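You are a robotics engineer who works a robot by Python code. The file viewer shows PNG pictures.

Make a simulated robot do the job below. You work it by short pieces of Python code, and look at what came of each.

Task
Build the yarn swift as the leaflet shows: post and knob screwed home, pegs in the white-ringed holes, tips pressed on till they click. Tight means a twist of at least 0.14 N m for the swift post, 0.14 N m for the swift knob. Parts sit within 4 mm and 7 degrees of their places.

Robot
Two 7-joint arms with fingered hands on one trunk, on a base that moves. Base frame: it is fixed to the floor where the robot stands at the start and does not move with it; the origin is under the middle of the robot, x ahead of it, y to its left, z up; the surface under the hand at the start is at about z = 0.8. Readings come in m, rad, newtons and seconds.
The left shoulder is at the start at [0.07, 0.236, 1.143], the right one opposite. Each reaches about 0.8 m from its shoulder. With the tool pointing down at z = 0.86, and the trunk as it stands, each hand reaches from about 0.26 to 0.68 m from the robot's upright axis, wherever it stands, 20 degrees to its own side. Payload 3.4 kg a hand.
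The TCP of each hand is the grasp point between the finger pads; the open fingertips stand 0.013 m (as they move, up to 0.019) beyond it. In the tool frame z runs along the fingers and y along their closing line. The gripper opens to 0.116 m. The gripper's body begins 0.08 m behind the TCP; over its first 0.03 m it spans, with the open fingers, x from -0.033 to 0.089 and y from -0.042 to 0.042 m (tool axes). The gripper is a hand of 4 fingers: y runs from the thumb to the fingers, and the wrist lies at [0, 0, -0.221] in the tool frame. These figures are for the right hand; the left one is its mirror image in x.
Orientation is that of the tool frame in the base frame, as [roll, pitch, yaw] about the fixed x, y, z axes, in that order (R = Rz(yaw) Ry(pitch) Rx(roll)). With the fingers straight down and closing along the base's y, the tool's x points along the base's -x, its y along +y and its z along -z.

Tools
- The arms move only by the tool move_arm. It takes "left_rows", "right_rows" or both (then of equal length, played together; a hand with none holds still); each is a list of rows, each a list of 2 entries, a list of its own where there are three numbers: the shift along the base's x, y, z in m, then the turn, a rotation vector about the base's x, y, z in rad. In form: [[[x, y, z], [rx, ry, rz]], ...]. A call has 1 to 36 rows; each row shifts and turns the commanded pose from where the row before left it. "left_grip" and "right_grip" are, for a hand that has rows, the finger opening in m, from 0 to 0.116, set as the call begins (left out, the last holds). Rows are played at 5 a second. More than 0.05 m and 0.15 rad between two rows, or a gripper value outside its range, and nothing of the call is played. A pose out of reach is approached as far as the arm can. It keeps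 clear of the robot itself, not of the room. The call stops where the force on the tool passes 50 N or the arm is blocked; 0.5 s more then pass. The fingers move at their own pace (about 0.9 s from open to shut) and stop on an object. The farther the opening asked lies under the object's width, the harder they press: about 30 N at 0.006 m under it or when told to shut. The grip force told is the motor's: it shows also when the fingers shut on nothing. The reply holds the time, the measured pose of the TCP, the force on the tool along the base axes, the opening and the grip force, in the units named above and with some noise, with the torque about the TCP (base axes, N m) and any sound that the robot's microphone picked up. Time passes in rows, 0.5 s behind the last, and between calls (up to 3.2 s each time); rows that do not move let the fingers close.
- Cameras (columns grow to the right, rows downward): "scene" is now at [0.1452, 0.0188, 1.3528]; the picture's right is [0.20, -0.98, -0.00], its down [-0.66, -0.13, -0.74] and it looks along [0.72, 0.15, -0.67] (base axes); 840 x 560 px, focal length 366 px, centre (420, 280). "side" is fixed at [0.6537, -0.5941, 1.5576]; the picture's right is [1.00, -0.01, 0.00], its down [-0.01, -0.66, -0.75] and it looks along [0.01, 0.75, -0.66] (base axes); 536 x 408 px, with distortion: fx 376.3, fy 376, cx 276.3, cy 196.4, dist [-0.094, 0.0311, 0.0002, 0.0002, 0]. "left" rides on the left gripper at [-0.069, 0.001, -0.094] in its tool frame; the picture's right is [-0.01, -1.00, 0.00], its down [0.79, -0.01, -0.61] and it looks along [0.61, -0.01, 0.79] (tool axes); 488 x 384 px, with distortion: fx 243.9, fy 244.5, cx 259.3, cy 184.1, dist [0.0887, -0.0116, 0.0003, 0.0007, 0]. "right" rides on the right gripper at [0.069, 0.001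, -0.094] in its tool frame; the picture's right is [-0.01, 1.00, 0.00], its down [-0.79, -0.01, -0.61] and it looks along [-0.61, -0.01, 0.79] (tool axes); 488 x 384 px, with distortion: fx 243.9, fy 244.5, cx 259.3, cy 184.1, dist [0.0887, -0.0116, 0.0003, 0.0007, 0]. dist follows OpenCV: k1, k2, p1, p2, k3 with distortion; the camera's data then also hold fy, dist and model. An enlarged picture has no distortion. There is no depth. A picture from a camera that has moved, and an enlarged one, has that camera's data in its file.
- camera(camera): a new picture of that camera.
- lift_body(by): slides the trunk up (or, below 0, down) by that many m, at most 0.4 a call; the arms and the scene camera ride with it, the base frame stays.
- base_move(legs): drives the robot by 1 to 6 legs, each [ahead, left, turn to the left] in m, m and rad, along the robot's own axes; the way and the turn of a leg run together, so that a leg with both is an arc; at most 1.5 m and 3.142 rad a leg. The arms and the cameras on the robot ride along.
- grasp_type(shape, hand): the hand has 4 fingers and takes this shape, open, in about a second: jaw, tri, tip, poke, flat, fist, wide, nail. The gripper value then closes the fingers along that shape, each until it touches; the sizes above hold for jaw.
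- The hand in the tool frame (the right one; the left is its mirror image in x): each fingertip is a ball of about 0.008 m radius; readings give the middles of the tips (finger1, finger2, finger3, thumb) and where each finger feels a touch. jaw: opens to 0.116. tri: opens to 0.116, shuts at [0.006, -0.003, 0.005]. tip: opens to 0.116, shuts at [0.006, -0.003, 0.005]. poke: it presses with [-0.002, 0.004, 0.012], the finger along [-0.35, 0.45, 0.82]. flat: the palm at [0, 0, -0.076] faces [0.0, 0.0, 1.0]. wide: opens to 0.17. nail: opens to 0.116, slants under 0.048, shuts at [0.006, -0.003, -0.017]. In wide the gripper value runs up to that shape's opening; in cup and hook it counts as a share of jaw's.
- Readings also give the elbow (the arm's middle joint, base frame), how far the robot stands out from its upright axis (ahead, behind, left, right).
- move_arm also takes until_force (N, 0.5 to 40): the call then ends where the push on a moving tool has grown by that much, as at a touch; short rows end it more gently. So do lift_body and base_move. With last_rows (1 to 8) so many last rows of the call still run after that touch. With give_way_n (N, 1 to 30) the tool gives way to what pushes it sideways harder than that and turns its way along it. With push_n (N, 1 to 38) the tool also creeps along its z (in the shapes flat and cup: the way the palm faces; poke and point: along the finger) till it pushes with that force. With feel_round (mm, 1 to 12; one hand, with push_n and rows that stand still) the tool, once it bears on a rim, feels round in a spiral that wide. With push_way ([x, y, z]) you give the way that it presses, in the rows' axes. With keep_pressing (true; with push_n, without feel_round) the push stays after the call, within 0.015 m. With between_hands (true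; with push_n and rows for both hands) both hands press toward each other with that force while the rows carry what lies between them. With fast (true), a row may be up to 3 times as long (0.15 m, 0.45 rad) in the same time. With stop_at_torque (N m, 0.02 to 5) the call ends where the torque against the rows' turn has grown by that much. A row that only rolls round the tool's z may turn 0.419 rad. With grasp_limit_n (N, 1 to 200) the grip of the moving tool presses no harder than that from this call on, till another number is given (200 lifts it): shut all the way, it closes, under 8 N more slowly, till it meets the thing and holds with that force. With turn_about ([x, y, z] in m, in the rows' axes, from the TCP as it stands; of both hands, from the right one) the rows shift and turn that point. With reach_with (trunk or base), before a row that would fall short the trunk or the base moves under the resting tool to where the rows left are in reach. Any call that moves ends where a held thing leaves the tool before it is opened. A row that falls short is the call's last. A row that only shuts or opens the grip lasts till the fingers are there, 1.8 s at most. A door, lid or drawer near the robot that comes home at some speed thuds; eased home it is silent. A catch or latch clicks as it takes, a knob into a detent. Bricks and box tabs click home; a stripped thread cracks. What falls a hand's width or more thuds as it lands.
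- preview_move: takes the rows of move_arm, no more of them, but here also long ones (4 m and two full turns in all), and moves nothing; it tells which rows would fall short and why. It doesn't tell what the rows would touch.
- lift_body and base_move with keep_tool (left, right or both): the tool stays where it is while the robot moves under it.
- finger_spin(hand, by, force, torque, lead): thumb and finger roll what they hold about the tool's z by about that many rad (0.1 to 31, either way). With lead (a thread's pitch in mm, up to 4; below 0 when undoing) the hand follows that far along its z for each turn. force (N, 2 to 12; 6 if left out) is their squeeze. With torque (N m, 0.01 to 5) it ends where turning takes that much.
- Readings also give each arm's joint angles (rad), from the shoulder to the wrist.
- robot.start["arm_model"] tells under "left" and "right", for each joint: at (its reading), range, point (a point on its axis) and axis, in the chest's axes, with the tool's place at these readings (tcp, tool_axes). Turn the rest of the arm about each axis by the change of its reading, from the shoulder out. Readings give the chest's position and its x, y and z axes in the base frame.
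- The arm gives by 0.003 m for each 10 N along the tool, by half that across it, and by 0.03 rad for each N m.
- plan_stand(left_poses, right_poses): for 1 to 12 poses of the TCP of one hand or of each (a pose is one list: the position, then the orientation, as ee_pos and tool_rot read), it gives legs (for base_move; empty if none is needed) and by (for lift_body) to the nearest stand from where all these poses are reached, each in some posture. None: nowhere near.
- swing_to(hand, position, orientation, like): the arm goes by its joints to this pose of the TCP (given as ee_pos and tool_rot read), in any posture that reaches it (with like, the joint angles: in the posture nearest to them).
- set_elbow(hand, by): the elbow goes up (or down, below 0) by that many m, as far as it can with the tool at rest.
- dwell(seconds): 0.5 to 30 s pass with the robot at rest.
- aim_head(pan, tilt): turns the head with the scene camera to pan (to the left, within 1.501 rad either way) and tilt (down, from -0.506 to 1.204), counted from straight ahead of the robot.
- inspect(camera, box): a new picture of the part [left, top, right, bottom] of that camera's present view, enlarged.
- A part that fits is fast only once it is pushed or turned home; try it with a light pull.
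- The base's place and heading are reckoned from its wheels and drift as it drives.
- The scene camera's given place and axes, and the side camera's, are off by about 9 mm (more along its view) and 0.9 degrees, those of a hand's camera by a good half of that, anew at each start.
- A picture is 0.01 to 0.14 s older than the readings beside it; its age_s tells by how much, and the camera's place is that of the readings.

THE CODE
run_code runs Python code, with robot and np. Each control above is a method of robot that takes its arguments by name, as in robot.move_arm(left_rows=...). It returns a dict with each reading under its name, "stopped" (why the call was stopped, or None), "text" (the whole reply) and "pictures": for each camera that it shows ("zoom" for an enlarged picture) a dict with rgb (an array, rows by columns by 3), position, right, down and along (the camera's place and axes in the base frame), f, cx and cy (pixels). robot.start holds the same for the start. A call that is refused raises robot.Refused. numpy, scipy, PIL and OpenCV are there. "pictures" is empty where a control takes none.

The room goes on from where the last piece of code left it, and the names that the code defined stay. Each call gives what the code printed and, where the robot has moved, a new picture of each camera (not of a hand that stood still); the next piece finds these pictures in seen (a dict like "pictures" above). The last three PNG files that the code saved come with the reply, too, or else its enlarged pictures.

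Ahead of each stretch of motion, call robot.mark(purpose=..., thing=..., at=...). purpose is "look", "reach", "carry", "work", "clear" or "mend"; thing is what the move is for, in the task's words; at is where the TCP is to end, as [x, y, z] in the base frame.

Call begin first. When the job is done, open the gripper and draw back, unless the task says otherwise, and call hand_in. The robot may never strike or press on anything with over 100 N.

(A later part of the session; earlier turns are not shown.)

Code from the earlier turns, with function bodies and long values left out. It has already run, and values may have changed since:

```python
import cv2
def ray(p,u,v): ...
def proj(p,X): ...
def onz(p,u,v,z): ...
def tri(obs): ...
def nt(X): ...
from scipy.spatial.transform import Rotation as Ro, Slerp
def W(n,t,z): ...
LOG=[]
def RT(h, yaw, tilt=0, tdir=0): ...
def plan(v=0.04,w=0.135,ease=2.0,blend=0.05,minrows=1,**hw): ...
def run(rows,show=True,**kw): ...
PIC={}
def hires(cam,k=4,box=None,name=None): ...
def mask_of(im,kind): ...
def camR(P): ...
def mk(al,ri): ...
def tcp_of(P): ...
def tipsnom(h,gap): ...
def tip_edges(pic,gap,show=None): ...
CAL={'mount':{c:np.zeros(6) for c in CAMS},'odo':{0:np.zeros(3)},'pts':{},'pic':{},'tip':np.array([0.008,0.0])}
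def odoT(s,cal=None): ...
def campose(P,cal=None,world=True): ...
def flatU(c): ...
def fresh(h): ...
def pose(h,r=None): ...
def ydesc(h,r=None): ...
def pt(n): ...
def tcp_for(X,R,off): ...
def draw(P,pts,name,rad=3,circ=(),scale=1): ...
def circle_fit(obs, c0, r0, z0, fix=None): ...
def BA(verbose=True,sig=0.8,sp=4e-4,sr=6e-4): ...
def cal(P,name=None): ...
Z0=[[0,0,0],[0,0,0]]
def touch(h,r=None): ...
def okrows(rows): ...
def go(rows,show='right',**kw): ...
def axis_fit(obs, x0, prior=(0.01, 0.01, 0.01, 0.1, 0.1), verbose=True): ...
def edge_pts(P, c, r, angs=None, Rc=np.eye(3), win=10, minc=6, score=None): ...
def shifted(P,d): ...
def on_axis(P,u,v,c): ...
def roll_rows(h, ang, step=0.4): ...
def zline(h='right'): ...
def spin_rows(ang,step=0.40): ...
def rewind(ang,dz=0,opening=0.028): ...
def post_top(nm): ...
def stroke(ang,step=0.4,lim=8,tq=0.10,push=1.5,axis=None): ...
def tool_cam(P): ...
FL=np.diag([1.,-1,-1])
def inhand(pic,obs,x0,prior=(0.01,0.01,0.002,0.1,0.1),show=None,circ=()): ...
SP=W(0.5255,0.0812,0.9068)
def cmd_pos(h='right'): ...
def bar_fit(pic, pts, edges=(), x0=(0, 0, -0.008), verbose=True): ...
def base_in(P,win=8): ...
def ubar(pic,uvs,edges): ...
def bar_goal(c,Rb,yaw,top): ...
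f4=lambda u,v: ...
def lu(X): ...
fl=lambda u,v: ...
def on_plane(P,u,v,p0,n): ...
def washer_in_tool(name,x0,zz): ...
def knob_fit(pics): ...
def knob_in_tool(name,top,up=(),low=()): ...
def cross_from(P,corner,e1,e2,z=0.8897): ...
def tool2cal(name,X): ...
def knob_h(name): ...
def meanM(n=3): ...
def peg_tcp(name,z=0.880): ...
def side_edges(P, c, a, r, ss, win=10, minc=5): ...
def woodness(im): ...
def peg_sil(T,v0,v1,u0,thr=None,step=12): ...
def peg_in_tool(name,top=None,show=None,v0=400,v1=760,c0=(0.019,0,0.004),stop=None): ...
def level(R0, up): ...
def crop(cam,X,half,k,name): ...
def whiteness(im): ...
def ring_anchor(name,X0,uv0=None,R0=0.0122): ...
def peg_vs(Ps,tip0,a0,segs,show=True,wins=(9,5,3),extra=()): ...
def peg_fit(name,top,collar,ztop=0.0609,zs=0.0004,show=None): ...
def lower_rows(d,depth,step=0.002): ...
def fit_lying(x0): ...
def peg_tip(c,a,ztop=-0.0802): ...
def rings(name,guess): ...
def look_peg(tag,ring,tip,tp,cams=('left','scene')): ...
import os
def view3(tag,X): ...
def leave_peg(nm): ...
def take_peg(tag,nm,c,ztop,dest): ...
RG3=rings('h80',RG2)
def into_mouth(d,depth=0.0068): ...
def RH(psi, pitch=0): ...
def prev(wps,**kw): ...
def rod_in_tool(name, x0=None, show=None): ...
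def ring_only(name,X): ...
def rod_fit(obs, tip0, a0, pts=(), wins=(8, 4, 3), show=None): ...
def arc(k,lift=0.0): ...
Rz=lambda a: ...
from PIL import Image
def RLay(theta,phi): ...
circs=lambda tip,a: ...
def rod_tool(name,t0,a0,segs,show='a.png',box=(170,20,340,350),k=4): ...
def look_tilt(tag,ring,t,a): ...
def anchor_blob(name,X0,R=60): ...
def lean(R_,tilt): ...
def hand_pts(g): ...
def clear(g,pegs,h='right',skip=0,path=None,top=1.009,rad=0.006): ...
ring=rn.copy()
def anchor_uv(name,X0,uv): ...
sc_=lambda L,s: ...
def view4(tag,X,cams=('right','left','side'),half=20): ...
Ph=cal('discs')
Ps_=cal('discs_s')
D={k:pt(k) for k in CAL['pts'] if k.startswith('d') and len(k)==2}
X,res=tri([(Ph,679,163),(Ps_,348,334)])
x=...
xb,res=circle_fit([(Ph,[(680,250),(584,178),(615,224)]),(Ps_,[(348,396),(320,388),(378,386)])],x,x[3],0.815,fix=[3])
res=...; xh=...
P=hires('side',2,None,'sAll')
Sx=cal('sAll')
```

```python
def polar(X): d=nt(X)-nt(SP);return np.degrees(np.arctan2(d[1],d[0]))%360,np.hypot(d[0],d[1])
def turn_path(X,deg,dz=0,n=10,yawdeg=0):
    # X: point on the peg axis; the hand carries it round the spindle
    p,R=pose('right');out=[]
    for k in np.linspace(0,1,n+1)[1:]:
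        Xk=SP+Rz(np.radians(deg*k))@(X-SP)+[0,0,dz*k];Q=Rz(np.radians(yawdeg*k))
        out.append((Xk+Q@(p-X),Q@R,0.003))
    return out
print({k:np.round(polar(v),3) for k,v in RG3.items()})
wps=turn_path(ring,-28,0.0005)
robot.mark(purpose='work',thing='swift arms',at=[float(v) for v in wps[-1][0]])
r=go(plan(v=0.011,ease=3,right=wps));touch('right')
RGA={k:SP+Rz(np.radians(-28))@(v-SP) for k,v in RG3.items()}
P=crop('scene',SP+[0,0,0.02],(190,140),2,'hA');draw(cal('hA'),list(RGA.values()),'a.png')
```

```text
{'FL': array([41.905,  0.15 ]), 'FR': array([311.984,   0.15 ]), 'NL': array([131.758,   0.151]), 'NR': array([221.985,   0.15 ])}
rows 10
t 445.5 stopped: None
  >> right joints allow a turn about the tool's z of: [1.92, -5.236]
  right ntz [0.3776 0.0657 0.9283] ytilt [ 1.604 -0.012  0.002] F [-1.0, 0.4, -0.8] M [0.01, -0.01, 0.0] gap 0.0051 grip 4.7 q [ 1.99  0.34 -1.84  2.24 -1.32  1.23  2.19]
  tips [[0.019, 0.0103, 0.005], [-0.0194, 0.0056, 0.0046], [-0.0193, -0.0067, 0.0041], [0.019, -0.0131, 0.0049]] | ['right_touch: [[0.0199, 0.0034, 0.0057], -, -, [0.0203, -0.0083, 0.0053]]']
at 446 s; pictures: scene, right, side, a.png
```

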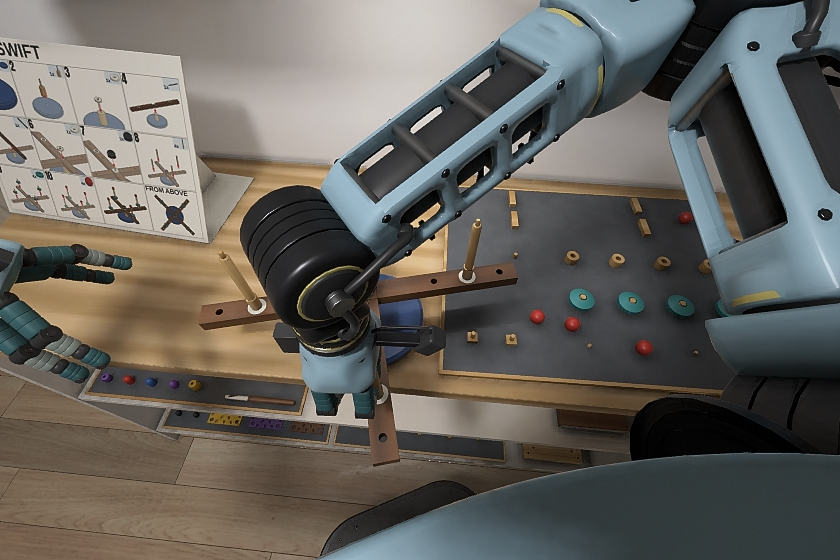

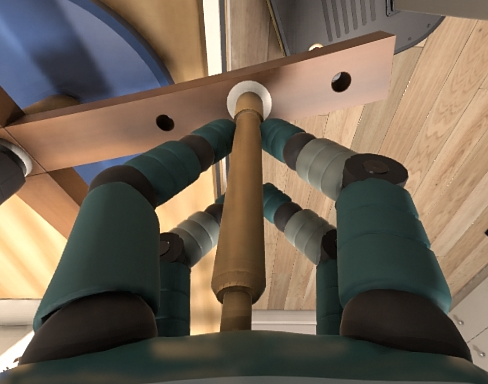

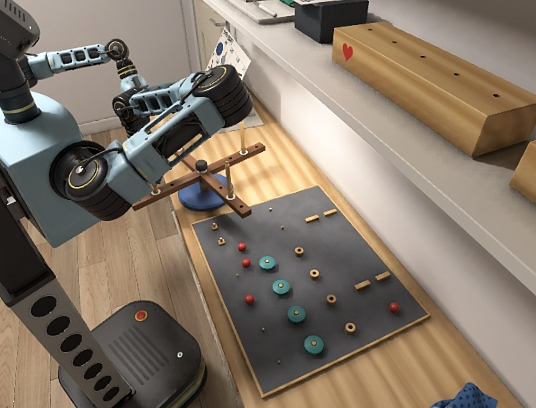

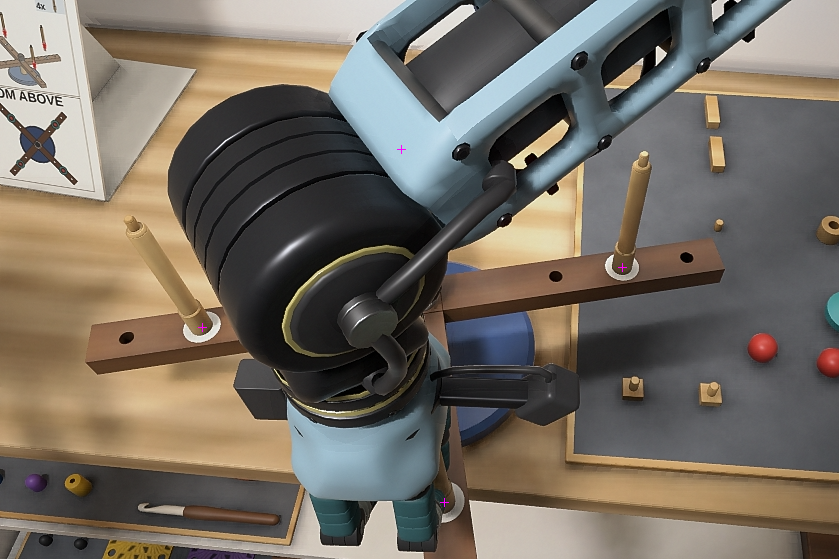

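```python
p,R=pose('right')
RD=RT('right',2.69);d1=pt('d1').copy();d1[2]=0.840
wps=[(p+W(0.002,-0.012,0.07),R,0.03),(p+W(0.03,-0.04,0.108),RT('right',1.75),0.04),(W(0.545,-0.14,1.03),RT('right',2.3),0.05),(d1+W(-0.003,0.006,0.06),RD,0.03),(d1,RD)]
rows=plan(v=0.04,right=wps);o=clear(0.044,RGA);print(okrows(rows))
for nm in ('FR','NR','NL'):
    X=RGA[nm].copy();X[2]=1.025;Q=RT('right',2.3);X2=X.copy();X2[2]=0.932
    print(nm,nt(X));prev([w_[:2] for w_ in wps]+[(W(0.56,-0.2,1.0),RD),(W(0.53,-0.08,1.03),Q),(X,Q),(X2,Q)])
```

```text
clear {'FL': (0.2, 7), 'FR': (0.02, 9), 'NL': (0.137, 0), 'NR': (0.002, 4), 'shelf': (0.056, 11)}
True
FR [ 0.5618 -0.0647  1.025 ]
every row is in reach
right fingertips at the last pose, as now bent (base frame): [[0.556, 0.146, 0.928], [0.523, 0.166, 0.929], [0.529, 0.178, 0.929], [0.566, 0.167, 0.928]]
NR [0.3798 0.0449 1.025 ]
every row is in reach
right fingertips at the last pose, as now bent (base frame): [[0.346, 0.175, 0.928], [0.313, 0.194, 0.929], [0.318, 0.206, 0.929], [0.355, 0.196, 0.928]]
NL [0.4897 0.2275 1.025 ]
every row is in reach
right fingertips at the last pose, as now bent (base frame): [[0.374, 0.386, 0.928], [0.341, 0.405, 0.929], [0.347, 0.417, 0.929], [0.384, 0.407, 0.928]]
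at 446 s; pictures: scene, side
```

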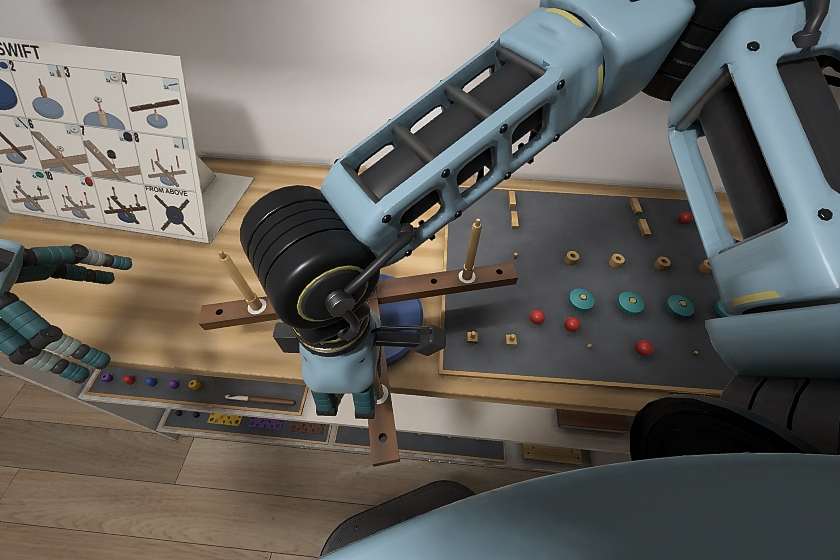

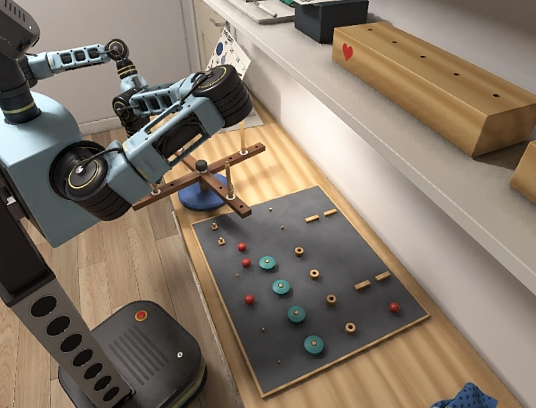

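```python
_hp=hand_pts
def hand_pts(g): return np.r_[_hp(g),[[-0.045,0.008,-0.13,0.018],[-0.045,-0.008,-0.13,0.018]]]
p,R=pose('right')
wps=[(p+W(0.001,-0.03,0.108),R,0.02),(W(0.47,-0.05,1.045),RT('right',2.0),0.04),(W(0.545,-0.15,1.03),RT('right',2.35),0.05),(d1+W(-0.003,0.006,0.06),RD,0.03),(d1,RD)]
rows=plan(v=0.04,right=wps);o=clear(0.044,RGA)
assert min(v[0] for v in o.values())>0.008 and okrows(rows)
robot.mark(purpose='clear',thing='peg',at=[float(v) for v in wps[0][0]])
r=run({'right_rows':[[[0,0,0.001],[0,0,0]],[[0,0,0.002],[0,0,0]]]},'right',right_grip=0.044)
robot.mark(purpose='reach',thing='teal disc',at=[float(d1[0]),float(d1[1]),0.8235])
r=go(plan(v=0.04,right=wps));print(nt(r['right_elbow']))
P=hires('right',4,[150,40,360,240],'rd1');Image.fromarray(P['rgb']).save('a.png')
P=crop('scene',SP+[0,0,0.02],(190,150),3,'hA');Image.fromarray(P['rgb']).save('b.png')
```

```text
clear {'FL': (0.204, 7), 'FR': (0.027, 9), 'NL': (0.137, 0), 'NR': (0.002, 0), 'shelf': (0.055, 11)}
Traceback (most recent call last):
  File "code216", line 6, in <module>
    assert min(v[0] for v in o.values())>0.008 and okrows(rows)
           ^^^^^^^^^^^^^^^^^^^^^^^^^^^^^^^^^^^^^^^^^^^^^^^^^^^^
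AssertionError
at 446 s; pictures: none, as the robot has not moved
```

```python
o=clear(0.044,RGA,skip=2)
assert min(v[0] for v in o.values())>0.008 and okrows(rows)
robot.mark(purpose='clear',thing='peg',at=[float(v) for v in wps[0][0]])
r=run({'right_rows':[[[0,0,0.001],[0,0,0]],[[0,0,0.002],[0,0,0]]]},'right',right_grip=0.044)
robot.mark(purpose='reach',thing='teal disc',at=[float(d1[0]),float(d1[1]),0.8235])
r=go(plan(v=0.04,right=wps));print(nt(r['right_elbow']))
P=hires('right',4,[150,40,360,240],'rd1');Image.fromarray(P['rgb']).save('a.png')
P=crop('scene',SP+[0,0,0.02],(190,150),3,'hA');Image.fromarray(P['rgb']).save('b.png')
```

```text
clear {'FL': (0.204, 7), 'FR': (0.027, 9), 'NL': (0.147, 2), 'NR': (0.013, 2), 'shelf': (0.055, 11)}
t 446.5 stopped: None
  >> right joints allow a turn about the tool's z of: [1.92, -5.236]
  right ntz [0.3784 0.0643 0.9317] ytilt [ 1.604 -0.012  0.002] F [0.0, 0.0, 0.0] M [0.01, 0.01, -0.01] gap 0.0401 grip 0.0 q [ 2.    0.34 -1.84  2.24 -1.31  1.23  2.18]
rows 17
t 451.0 stopped: None
  >> right joints allow a turn about the tool's z of: [3.142, -2.793]
  right ntz [ 0.5792 -0.2641  0.8423] ytilt [2.689 0.003 0.002] F [-0.9, 0.7, 0.3] M [0.03, -0.03, 0.02] gap 0.0428 grip 0.0 q [ 1.65  1.74 -1.89  2.22 -1.74  1.38 -0.2 ]
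[ 0.3732 -0.4852  1.125 ]
at 451 s; pictures: scene, right, side, a.png, b.png
```

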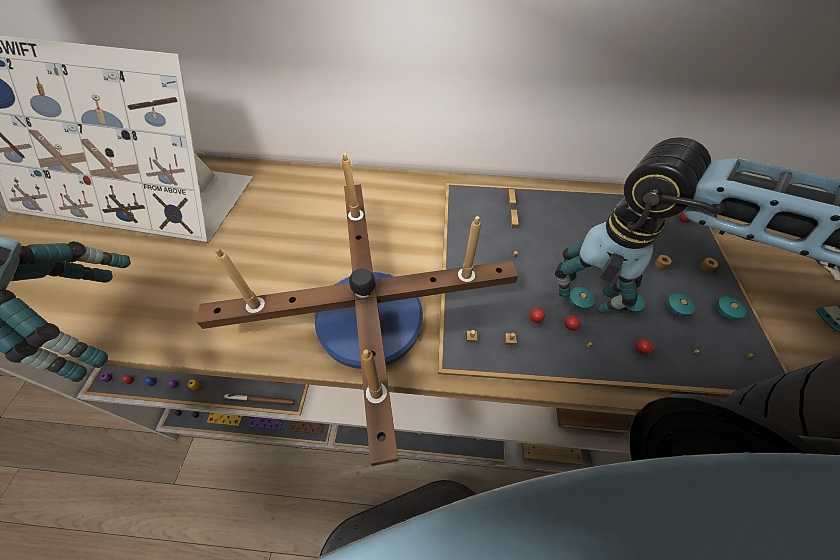

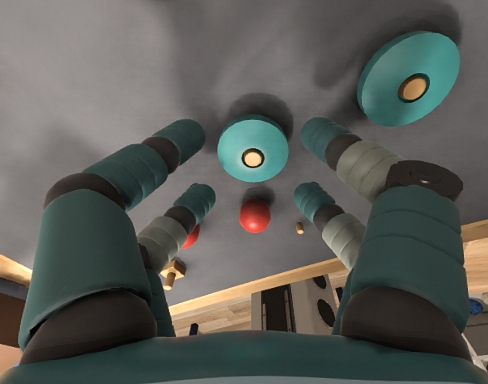

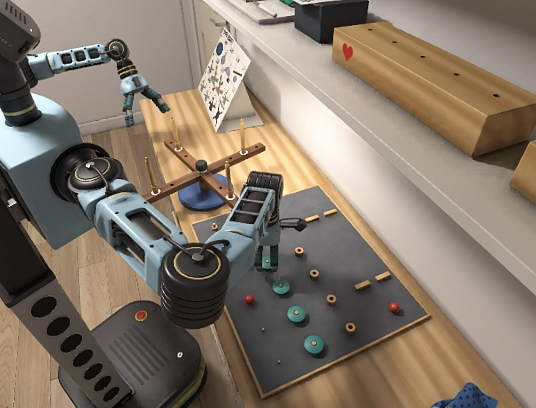

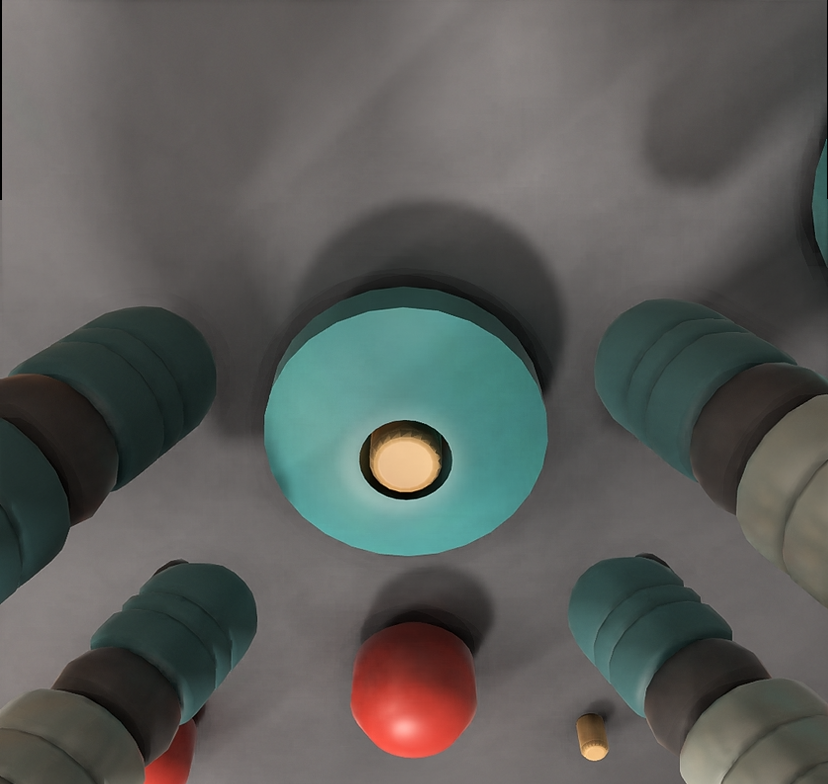

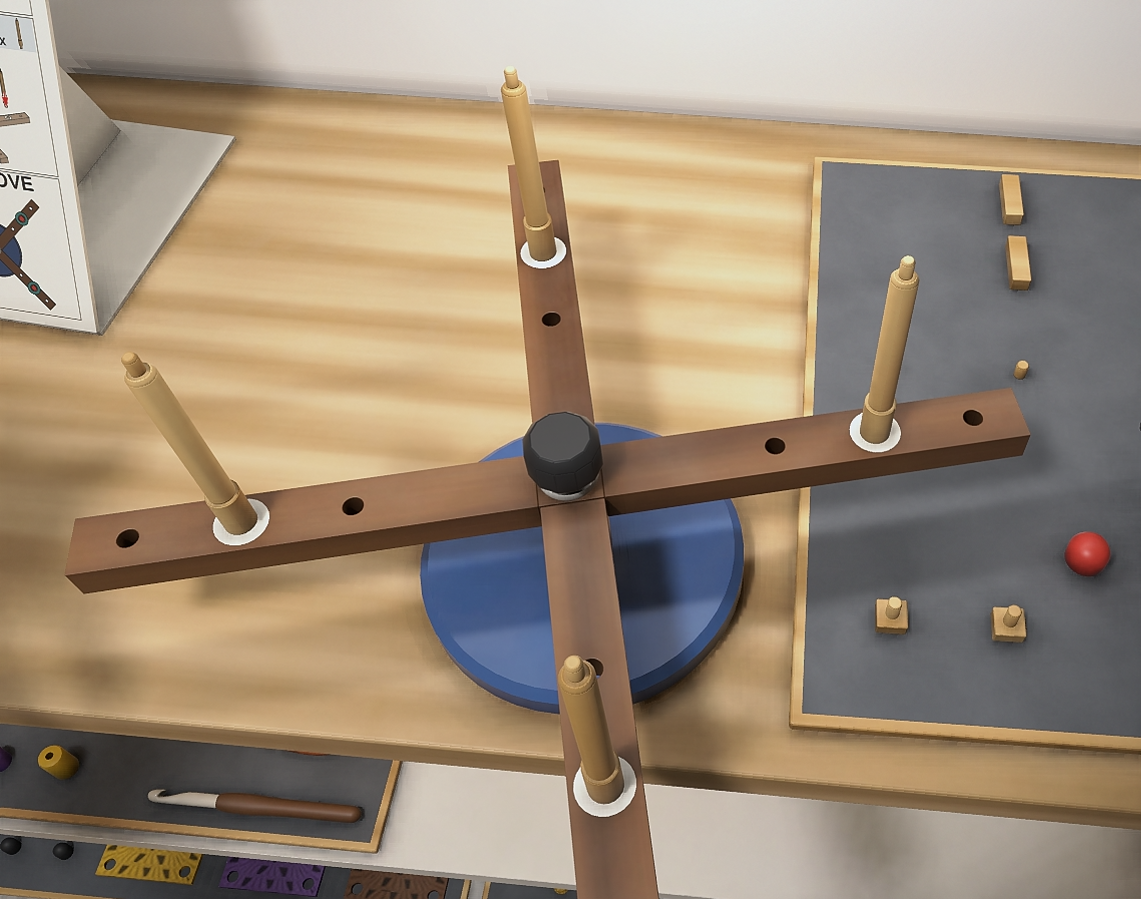

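```python
def tealness(im): return (im[...,1]+im[...,2])/2-im[...,0]
def disc_in_tool(name,z0,show='a.png',c0=(0,0),angs=None,fixr=0.01995,shot=True,tilt=0.02):
    # returns the centre of the rim's top edge and the up axis in the tool frame
    if shot: hires('right',4,[190,60,320,215],name)
    T=tool_cam(PIC[name]);x=np.array([c0[0],-c0[1],-z0,0,0.])
    for win in (14,6,3):
        a=np.r_[x[3:],1];a/=np.linalg.norm(a);Rc=Ro.align_vectors([a],[[0,0,1]])[0].as_matrix()
        A_=np.linspace(0,2*np.pi,48,endpoint=False) if angs is None else angs
        u1=edge_pts(T,x[:3],fixr,angs=A_ if win<10 else A_[np.cos(A_)<0.3],Rc=Rc,win=win,minc=5)
        u2=edge_pts(T,x[:3]+a*0.0051,0.0063,angs=np.linspace(0,2*np.pi,24,endpoint=False),Rc=Rc,win=win,minc=5,score=tealness)
        x=axis_fit([(T,'c',0,fixr,u1),(T,'c',0.0051,0.0063,u2)],x,prior=(0.01,0.01,0.01,tilt,tilt),verbose=False)
    a=np.r_[x[3:],1];a/=np.linalg.norm(a);Rc=Ro.align_vectors([a],[[0,0,1]])[0].as_matrix()
    if show: draw(T,[np.array(T['position'])+ray(T,*q) for q in u1+u2],show,circ=[(x[:3],fixr,Rc),(x[:3]+a*0.0051,0.0063,Rc),(x[:3]-a*0.0063,fixr,Rc)])
    print(' disc rim top',FL@x[:3],'up',FL@a,'n',len(u1),len(u2));return FL@x[:3],FL@a
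dc,da=disc_in_tool('rd1',0.0205,shot=False)
Ph=cal('hA')
tops={}
for nm,uv in (('FR',(907,261)),('NR',(573,662)),('NL',(128,357)),('FL',(510,71))):
    tops[nm]=onz(Ph,*uv,1.0075);print(nm,nt(tops[nm]),nt(tops[nm]-RGA[nm]))
ims=[]
for nm in ('FR','NR','NL'):
    row=[]
    for cm in ('side','left'):
        P=crop(cm,tops[nm],(10,10),6,cm+nm+'t');Pc=cal(cm+nm+'t');draw(Pc,[tops[nm]],'tmp.png');u,v=proj(Pc,tops[nm]).astype(int)
        row.append(cv2.resize(np.pad(np.array(Image.open('tmp.png')),((200,200),(200,200),(0,0)))[v+140:v+260,u+140:u+260],None,fx=3,fy=3,interpolation=cv2.INTER_CUBIC))
    ims.append(np.vstack(row))
os.remove('tmp.png');Image.fromarray(np.hstack(ims)).save('b.png')
```

```text
disc rim top [ 0.0003 -0.0003  0.0218] up [ 0.0036 -0.0014 -1.    ] n 47 22
FR [ 0.5607 -0.064   1.0075] [-0.0011  0.0007  0.1178]
NR [0.3798 0.045  1.0075] [-0.      0.0001  0.1178]
NL [0.4903 0.2276 1.0075] [0.0007 0.0002 0.1178]
FL [0.6707 0.1166 1.0075] [ 0.0001 -0.0005  0.1178]
at 451 s; pictures: a.png, b.png
```

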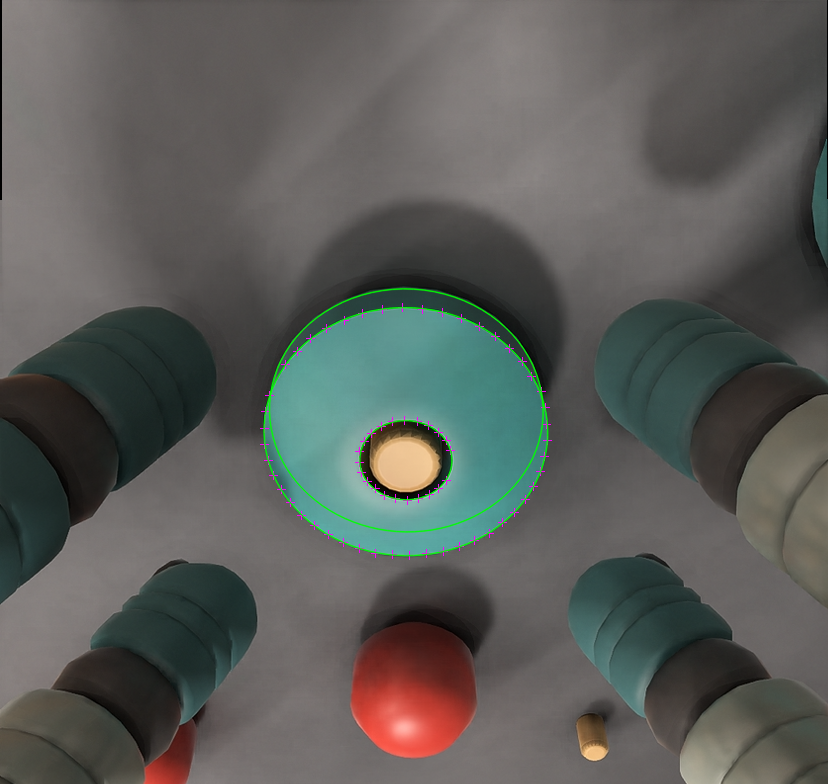

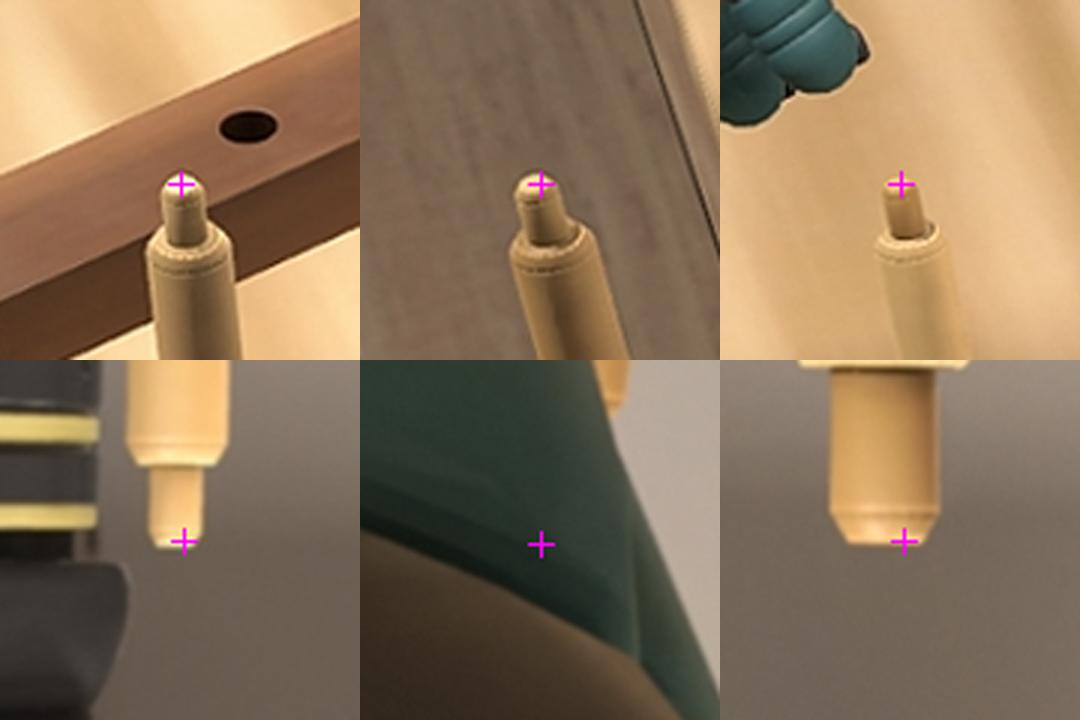

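```python
def take_disc(tag,dc,g=0.036):
    p,R=pose('right');d=R@np.array([dc[0],dc[1],dc[2]-0.0021])
    r=go(plan(v=0.005,minrows=4,right=[(p+d,R)]),until_force=2.5,right_grip=g)
    c,a=disc_in_tool('rd'+tag+'a',0.002,show='b.png',angs=np.r_[np.linspace(-0.35,0.35,7),np.linspace(1.3,1.85,5),np.linspace(2.75,3.53,7),np.linspace(4.43,4.98,5)])
    return r,c
r,c=take_disc('1',dc)
```

```text
rows 6
t 452.6 stopped: None
  >> right joints allow a turn about the tool's z of: [3.142, -2.793]
  right ntz [ 0.5783 -0.2615  0.8208] ytilt [2.689 0.002 0.001] F [0.7, 0.3, 0.7] M [-0.01, 0.03, 0.03] gap 0.0359 grip 0.0 q [ 1.6   1.72 -1.93  2.2  -1.77  1.31 -0.19]
 disc rim top [0.0009 0.0002 0.0008] up [ 0.0036 -0.0007 -1.    ] n 24 22
at 453 s; pictures: scene, right, side, b.png
```

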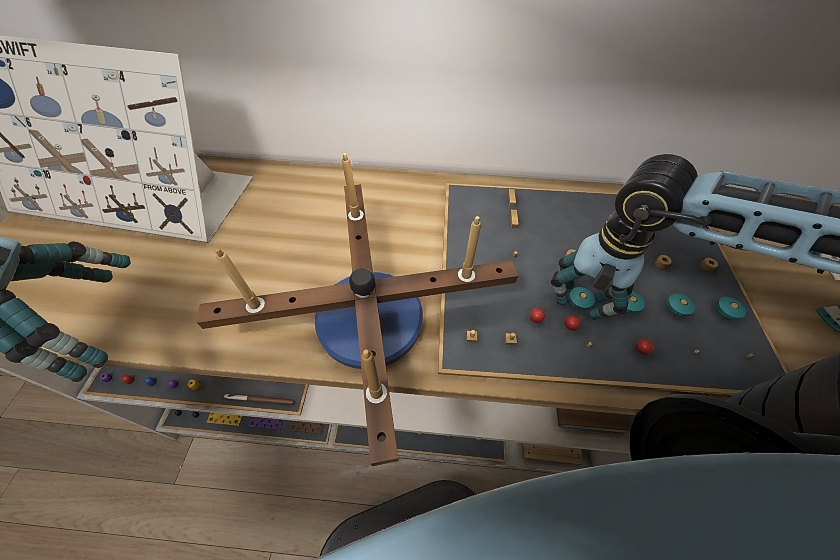

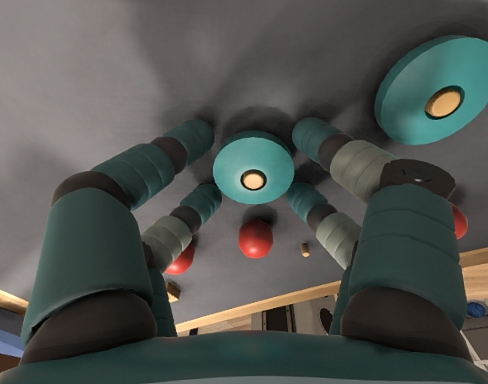

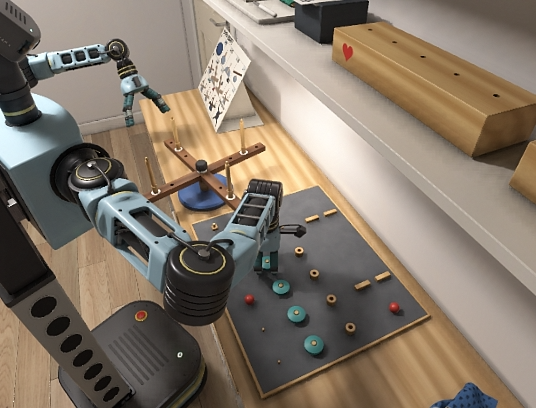

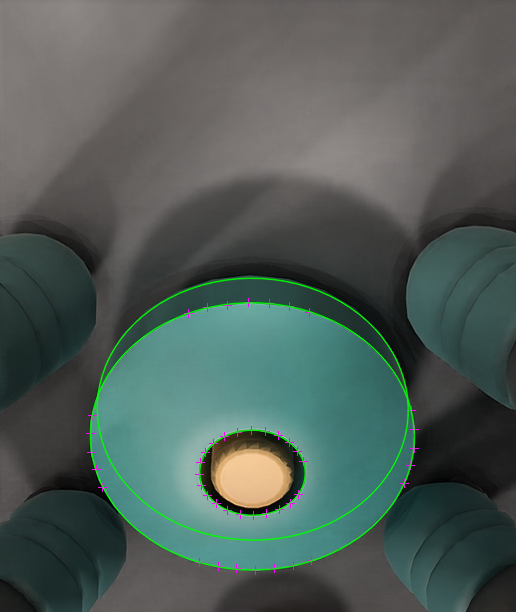

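```python
AG=np.r_[np.linspace(-0.35,0.35,7),np.linspace(1.3,1.85,5),np.linspace(2.75,3.53,7),np.linspace(4.43,4.98,5)]
def lift_disc(tag,dest):
    r=run({'right_rows':[Z0]*5},'right',right_grip=0.0,grasp_limit_n=6);touch('right')
    assert r['right_finger_force']>3.5 and r['right_finger_gap']>0.015
    p,R=pose('right')
    robot.mark(purpose='carry',thing='teal disc',at=[float(dest[0]),float(dest[1]),0.932])
    r=go(plan(v=0.012,right=[(p+[0,0,0.035],R)]));touch('right')
    return disc_in_tool('rd'+tag+'b',0.001,show='a.png',angs=AG,tilt=0.05)
dc,da=lift_disc('1',tops['FR'])
```

```text
t 454.2 stopped: None
  >> right joints allow a turn about the tool's z of: [3.142, -2.793]
  right ntz [ 0.5783 -0.2615  0.8207] ytilt [2.689 0.003 0.002] F [0.8, -0.8, -0.3] M [0.01, -0.05, -0.01] gap 0.0218 grip 5.9 q [ 1.6   1.72 -1.93  2.2  -1.77  1.31 -0.19]
  tips [[0.0186, 0.0166, 0.0043], [-0.0188, 0.014, 0.0029], [-0.019, -0.0185, 0.0039], [0.0187, -0.0159, 0.0035]] | ['right_mean force: [-0.16, -0.01, 0.32]', 'right_touch: [[0.0146, 0.0131, 0.0036], [-0.015, 0.011, 0.0031], [-0.0145, -0.0134, 0.0042], [0.016, -0.0127, 0.0027]]']
rows 5
t 455.7 stopped: None
  >> right joints allow a turn about the tool's z of: [3.142, -2.793]
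  right ntz [ 0.5791 -0.2635  0.8562] ytilt [2.689 0.003 0.002] F [0.2, 0.0, -0.9] M [0.04, 0.01, -0.01] gap 0.021 grip 5.8 q [ 1.64  1.75 -1.84  2.24 -1.71  1.41 -0.2 ]
  tips [[0.0186, 0.0166, 0.0043], [-0.0188, 0.0132, 0.0026], [-0.0194, -0.0176, 0.0045], [0.019, -0.0154, 0.0024]] | ['right_touch: [[0.015, 0.0136, 0.0044], [-0.0153, 0.0102, 0.0034], [-0.0149, -0.0131, 0.0036], [0.0162, -0.0119, 0.0033]]']
 disc rim top [ 0.0008 -0.0004  0.0002] up [-0.0021  0.0045 -1.    ] n 23 8
at 456 s; pictures: scene, right, side, a.png
```

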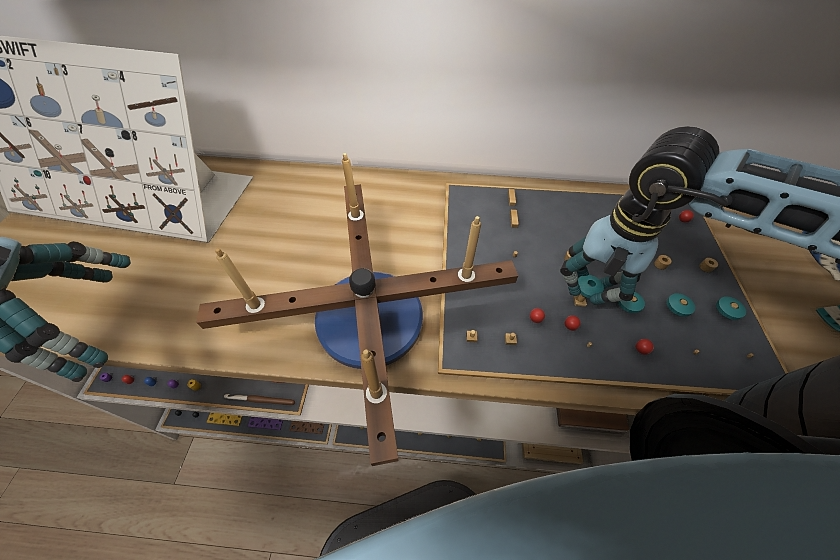

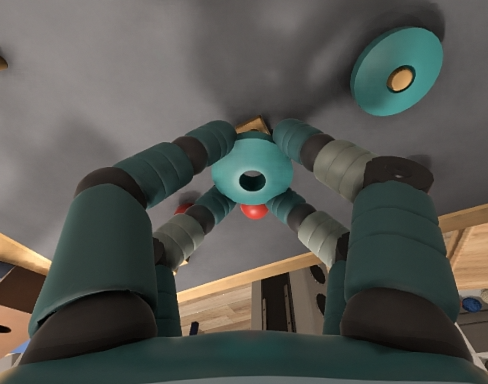

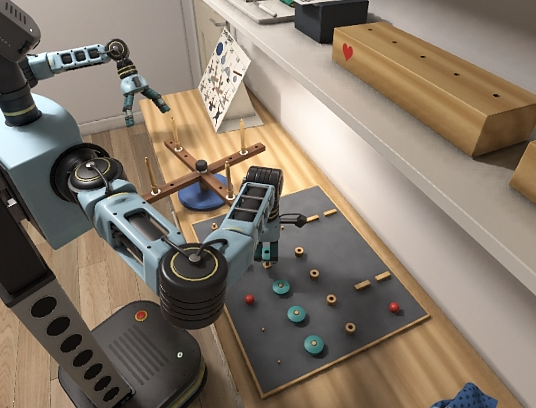

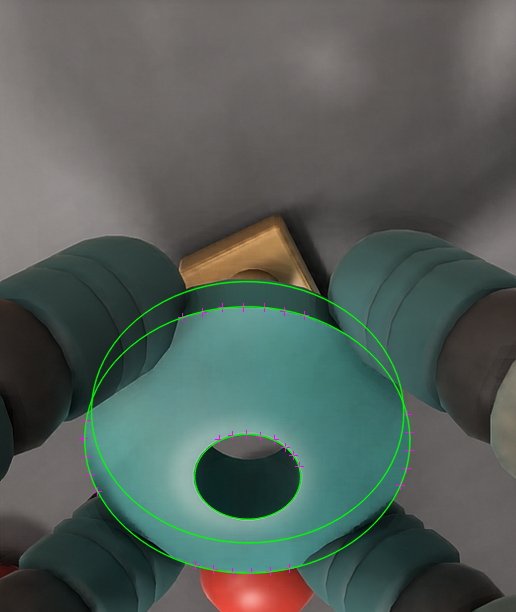

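```python
def disc_hover(nm,dc,da,yaw,via,gap=0.004):
    Q=level(RT('right',yaw),da*[0.5,0.5,1]);off=dc-da*0.0063
    hov=tcp_for(tops[nm]+[0,0,gap],Q,off)
    p,R=pose('right');back=via[-1][0]-hov;back[2]=0;back/=np.linalg.norm(back)
    wps=via+[(hov+back*0.045+[0,0,0.016],Q,0.03),(hov+[0,0,0.010],Q,0.008),(hov,Q)]
    rows=plan(v=0.036,right=wps);o=clear(0.021,{k:v for k,v in tops.items()})
    assert min(v[0] for v in o.values())>0.003
    r=go(rows);touch('right');return r
r=disc_hover('FR',dc,da,1.65,[(W(0.567,-0.215,0.985),RT('right',2.1),0.05)]);print(nt(r['right_elbow']))
P=hires('right',4,[190,10,320,215],'rd1c');Image.fromarray(P['rgb']).save('b.png')
view4('d1c',tops['FR'],cams=('left','scene','side'),half=30)
```

```text
clear {'FR': (0.01, 10), 'NR': (0.152, 12), 'NL': (0.261, 12), 'FL': (0.159, 12), 'shelf': (0.034, 9)}
rows 12
t 458.7 stopped: None
  >> right joints allow a turn about the tool's z of: [1.571, -4.363]
  right ntz [ 0.5603 -0.0654  1.0196] ytilt [ 1.656 -0.004  0.001] F [0.5, 0.1, -0.1] M [-0.01, -0.02, -0.01] gap 0.0203 grip 6.5 q [ 1.97  1.03 -1.67  2.1  -1.27  1.68  1.41]
  tips [[0.0186, 0.0166, 0.0043], [-0.0188, 0.0132, 0.0026], [-0.0194, -0.0176, 0.0045], [0.019, -0.0154, 0.0024]] | ['right_touch: [[0.0147, 0.0129, 0.004], [-0.0155, 0.0111, 0.003], [-0.0153, -0.0136, 0.0045], [0.0165, -0.0118, 0.0031]]']
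[ 0.5094 -0.3642  1.2018]
at 459 s; pictures: scene, right, side, b.png, a.png
```

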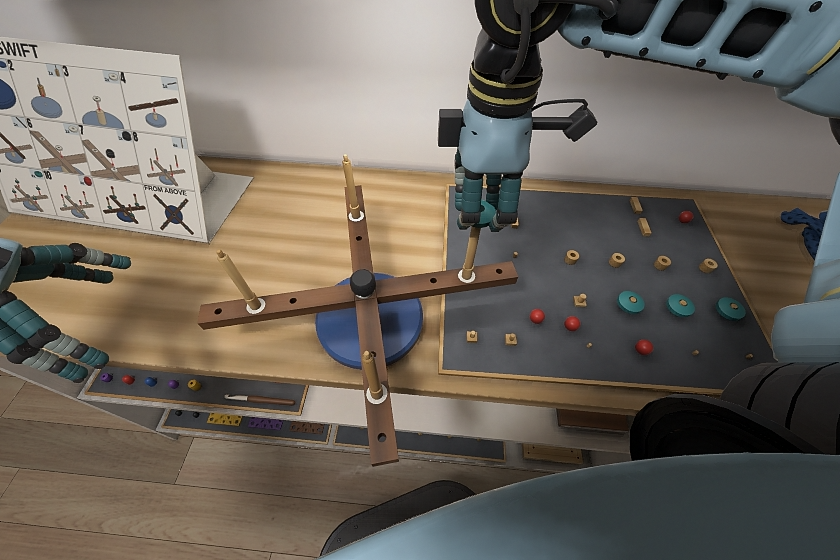

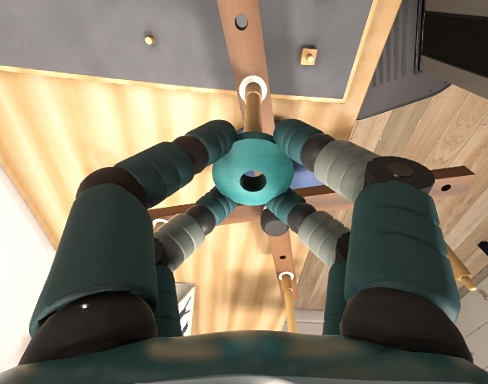

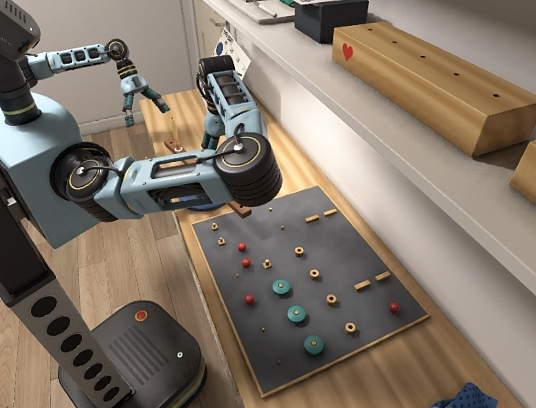

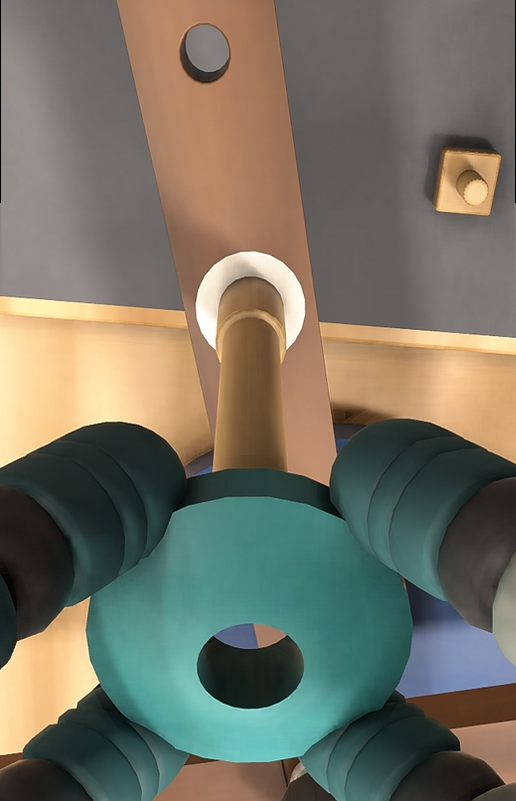

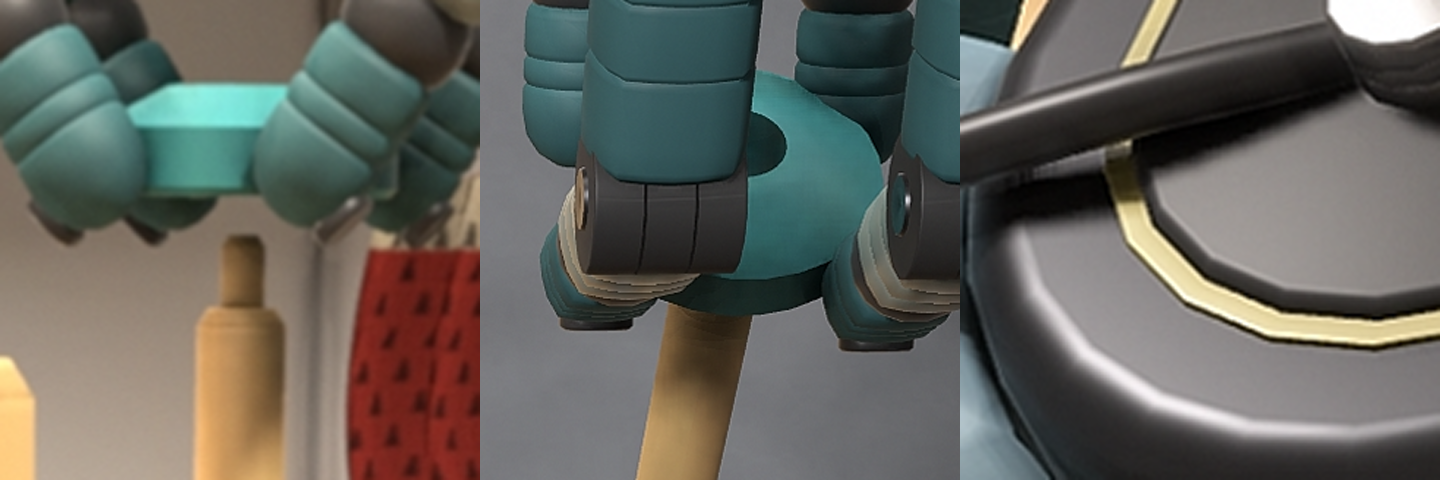

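```python
def over_peg(tag,nm,off,rg,show=True,ss=(-0.088,-0.045),shot=True):
    # offset of the held part's point off (tool frame) from the peg's top
    if shot: hires('right',4,[190,10,320,215],'r'+tag)
    Pr,Xr=ring_anchor('r'+tag,rg);H_=tool2cal('r'+tag,off)+rg-Xr
    top=tops[nm];a=(top-rg)/np.linalg.norm(top-rg)
    uv=side_edges(Pr,top,a,0.006,np.linspace(ss[0],ss[1],10),win=6,minc=4)
    o=np.array(Pr['position']);w=np.cross(a,top-o);w/=np.linalg.norm(w)
    e=[]
    for q in uv:
        d=ray(Pr,*q);n=np.cross(d,a);n/=np.linalg.norm(n);s=n@(top-o);e.append((s-np.sign(s)*0.006)/-(n@w))
    lat=np.median(e);print('  shaft lateral mm',round(lat*1000,2),len(e),round(np.std(e)*1000,2))
    d_cam=H_-(top+w*lat*1.5);p,R=pose('right');d_fk=p+R@off-top
    print('  offset by hand cam',nt(d_cam),'by joints',nt(d_fk));return d_cam,d_fk
dc,da=disc_in_tool('rd1c',0.0003,show=None,angs=AG,tilt=0.05,shot=False)
d_cam,d_fk=over_peg('d1c','FR',dc-da*0.0063,RGA['FR'],shot=False)
Ph=cal('scd1c');X=tops['FR']+d_cam
draw(Ph,[],'a.png',circ=[(X,0.02),(X+[0,0,0.0063],0.02),(X+[0,0,0.0114],0.0063),(tops['FR']-[0,0,0.03],0.006),(tops['FR']-[0,0,0.05],0.006)],scale=2)
```

```text
disc rim top [ 0.001  -0.0001 -0.0002] up [-0.0061  0.0148 -0.9999] n 23 24
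   rd1c ring [ 0.5603 -0.0646  0.8897] r 0.0125 inl 38 / 38
  shaft lateral mm -0.49 20 0.19
  offset by hand cam [-0.     -0.0003  0.0064] by joints [-0.0008 -0.0002  0.0064]
at 459 s; pictures: a.png
```

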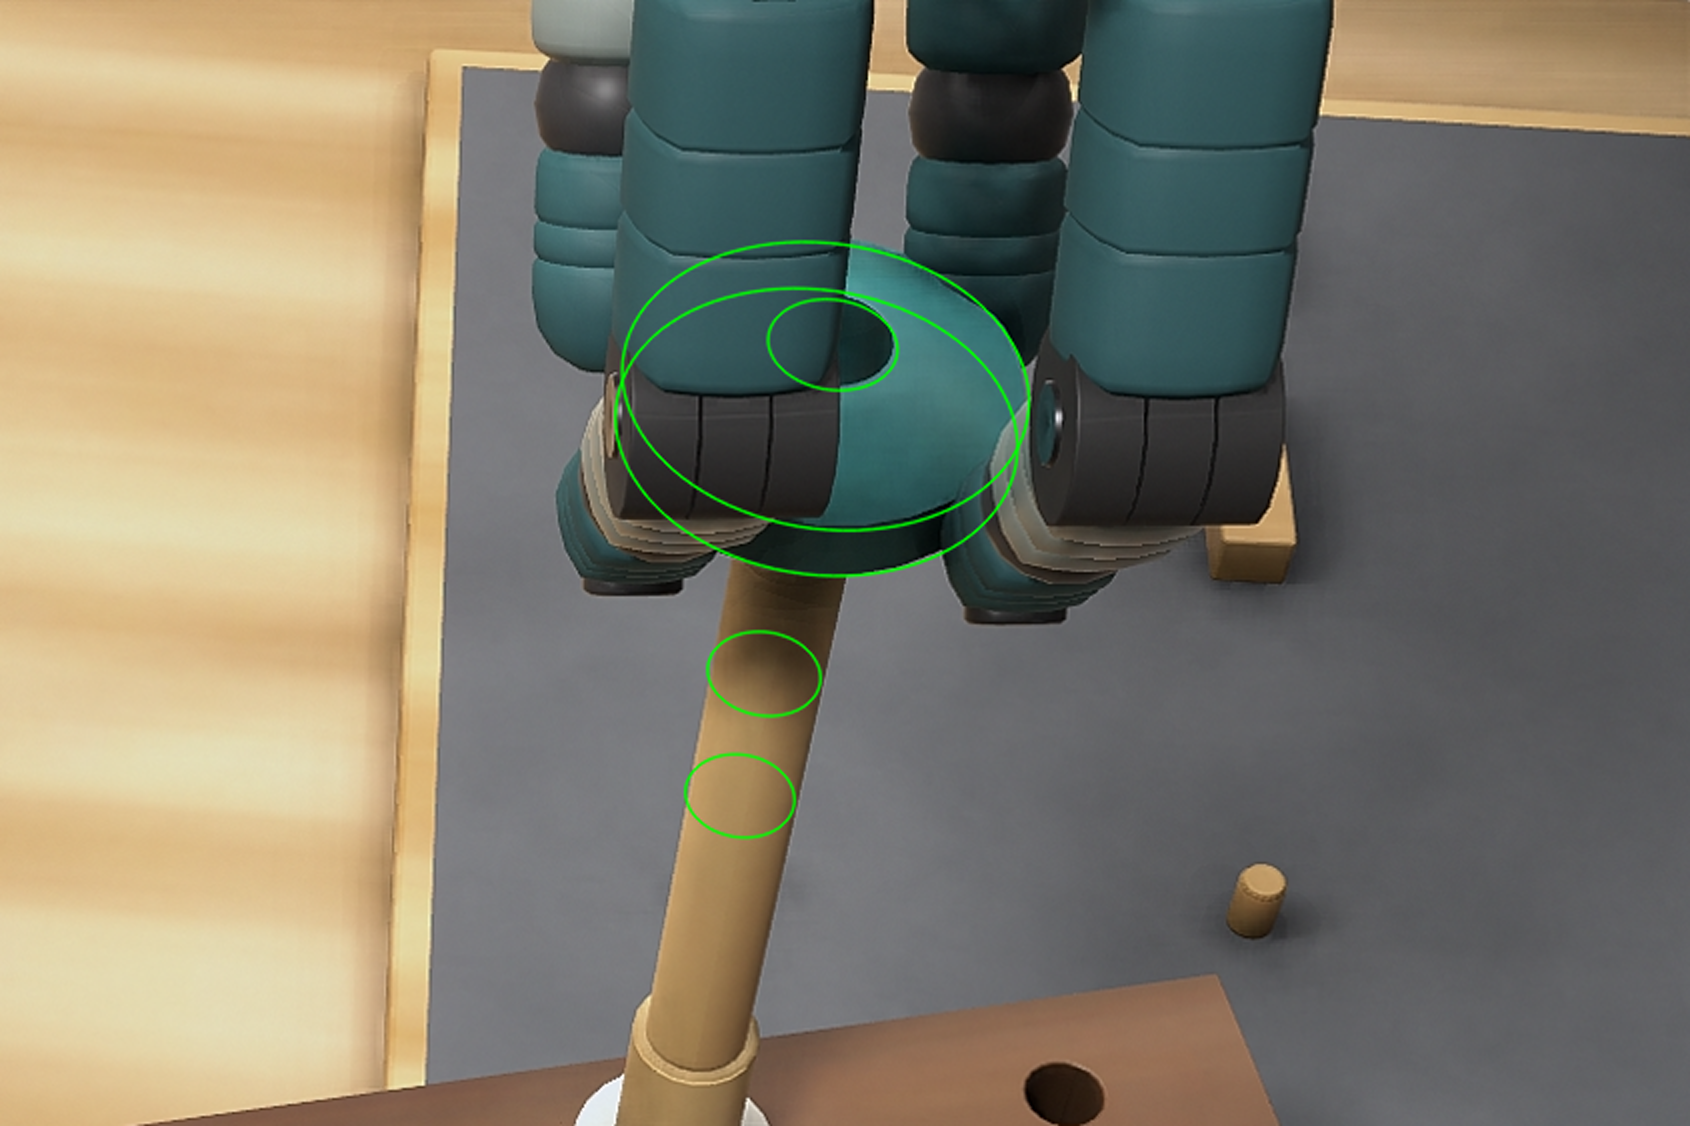

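```python
p,R=pose('right');d=-(0.7*d_cam+0.3*d_fk);d[2]=0
r=go(plan(v=0.005,right=[(p+d+[0,0,-0.008],R,0.004),(p+d+[0,0,-0.032],R)]),until_force=2.2);touch('right')
P=hires('right',4,[190,10,320,240],'rd1d');Image.fromarray(P['rgb']).save('b.png')
view4('d1d',tops['FR']-[0,0,0.015],cams=('left','scene'),half=30)
```

```text
rows 9
t 460.9 stopped: None
  >> right joints allow a turn about the tool's z of: [1.571, -4.363]
  right ntz [ 0.5601 -0.0634  0.9876] ytilt [ 1.656 -0.003  0.001] F [-0.3, 0.6, -0.1] M [-0.01, 0.03, -0.03] gap 0.0205 grip 5.9 q [ 1.91  1.04 -1.71  2.14 -1.34  1.61  1.42]
  tips [[0.0186, 0.0166, 0.0043], [-0.0188, 0.0132, 0.0026], [-0.0194, -0.0176, 0.0045], [0.018, -0.0147, 0.0033]] | ['right_touch: [[0.0144, 0.0124, 0.0041], [-0.0161, 0.011, 0.0039], [-0.0151, -0.0126, 0.0036], [0.0147, -0.0139, 0.0032]]']
at 461 s; pictures: scene, right, side, b.png, a.png
```

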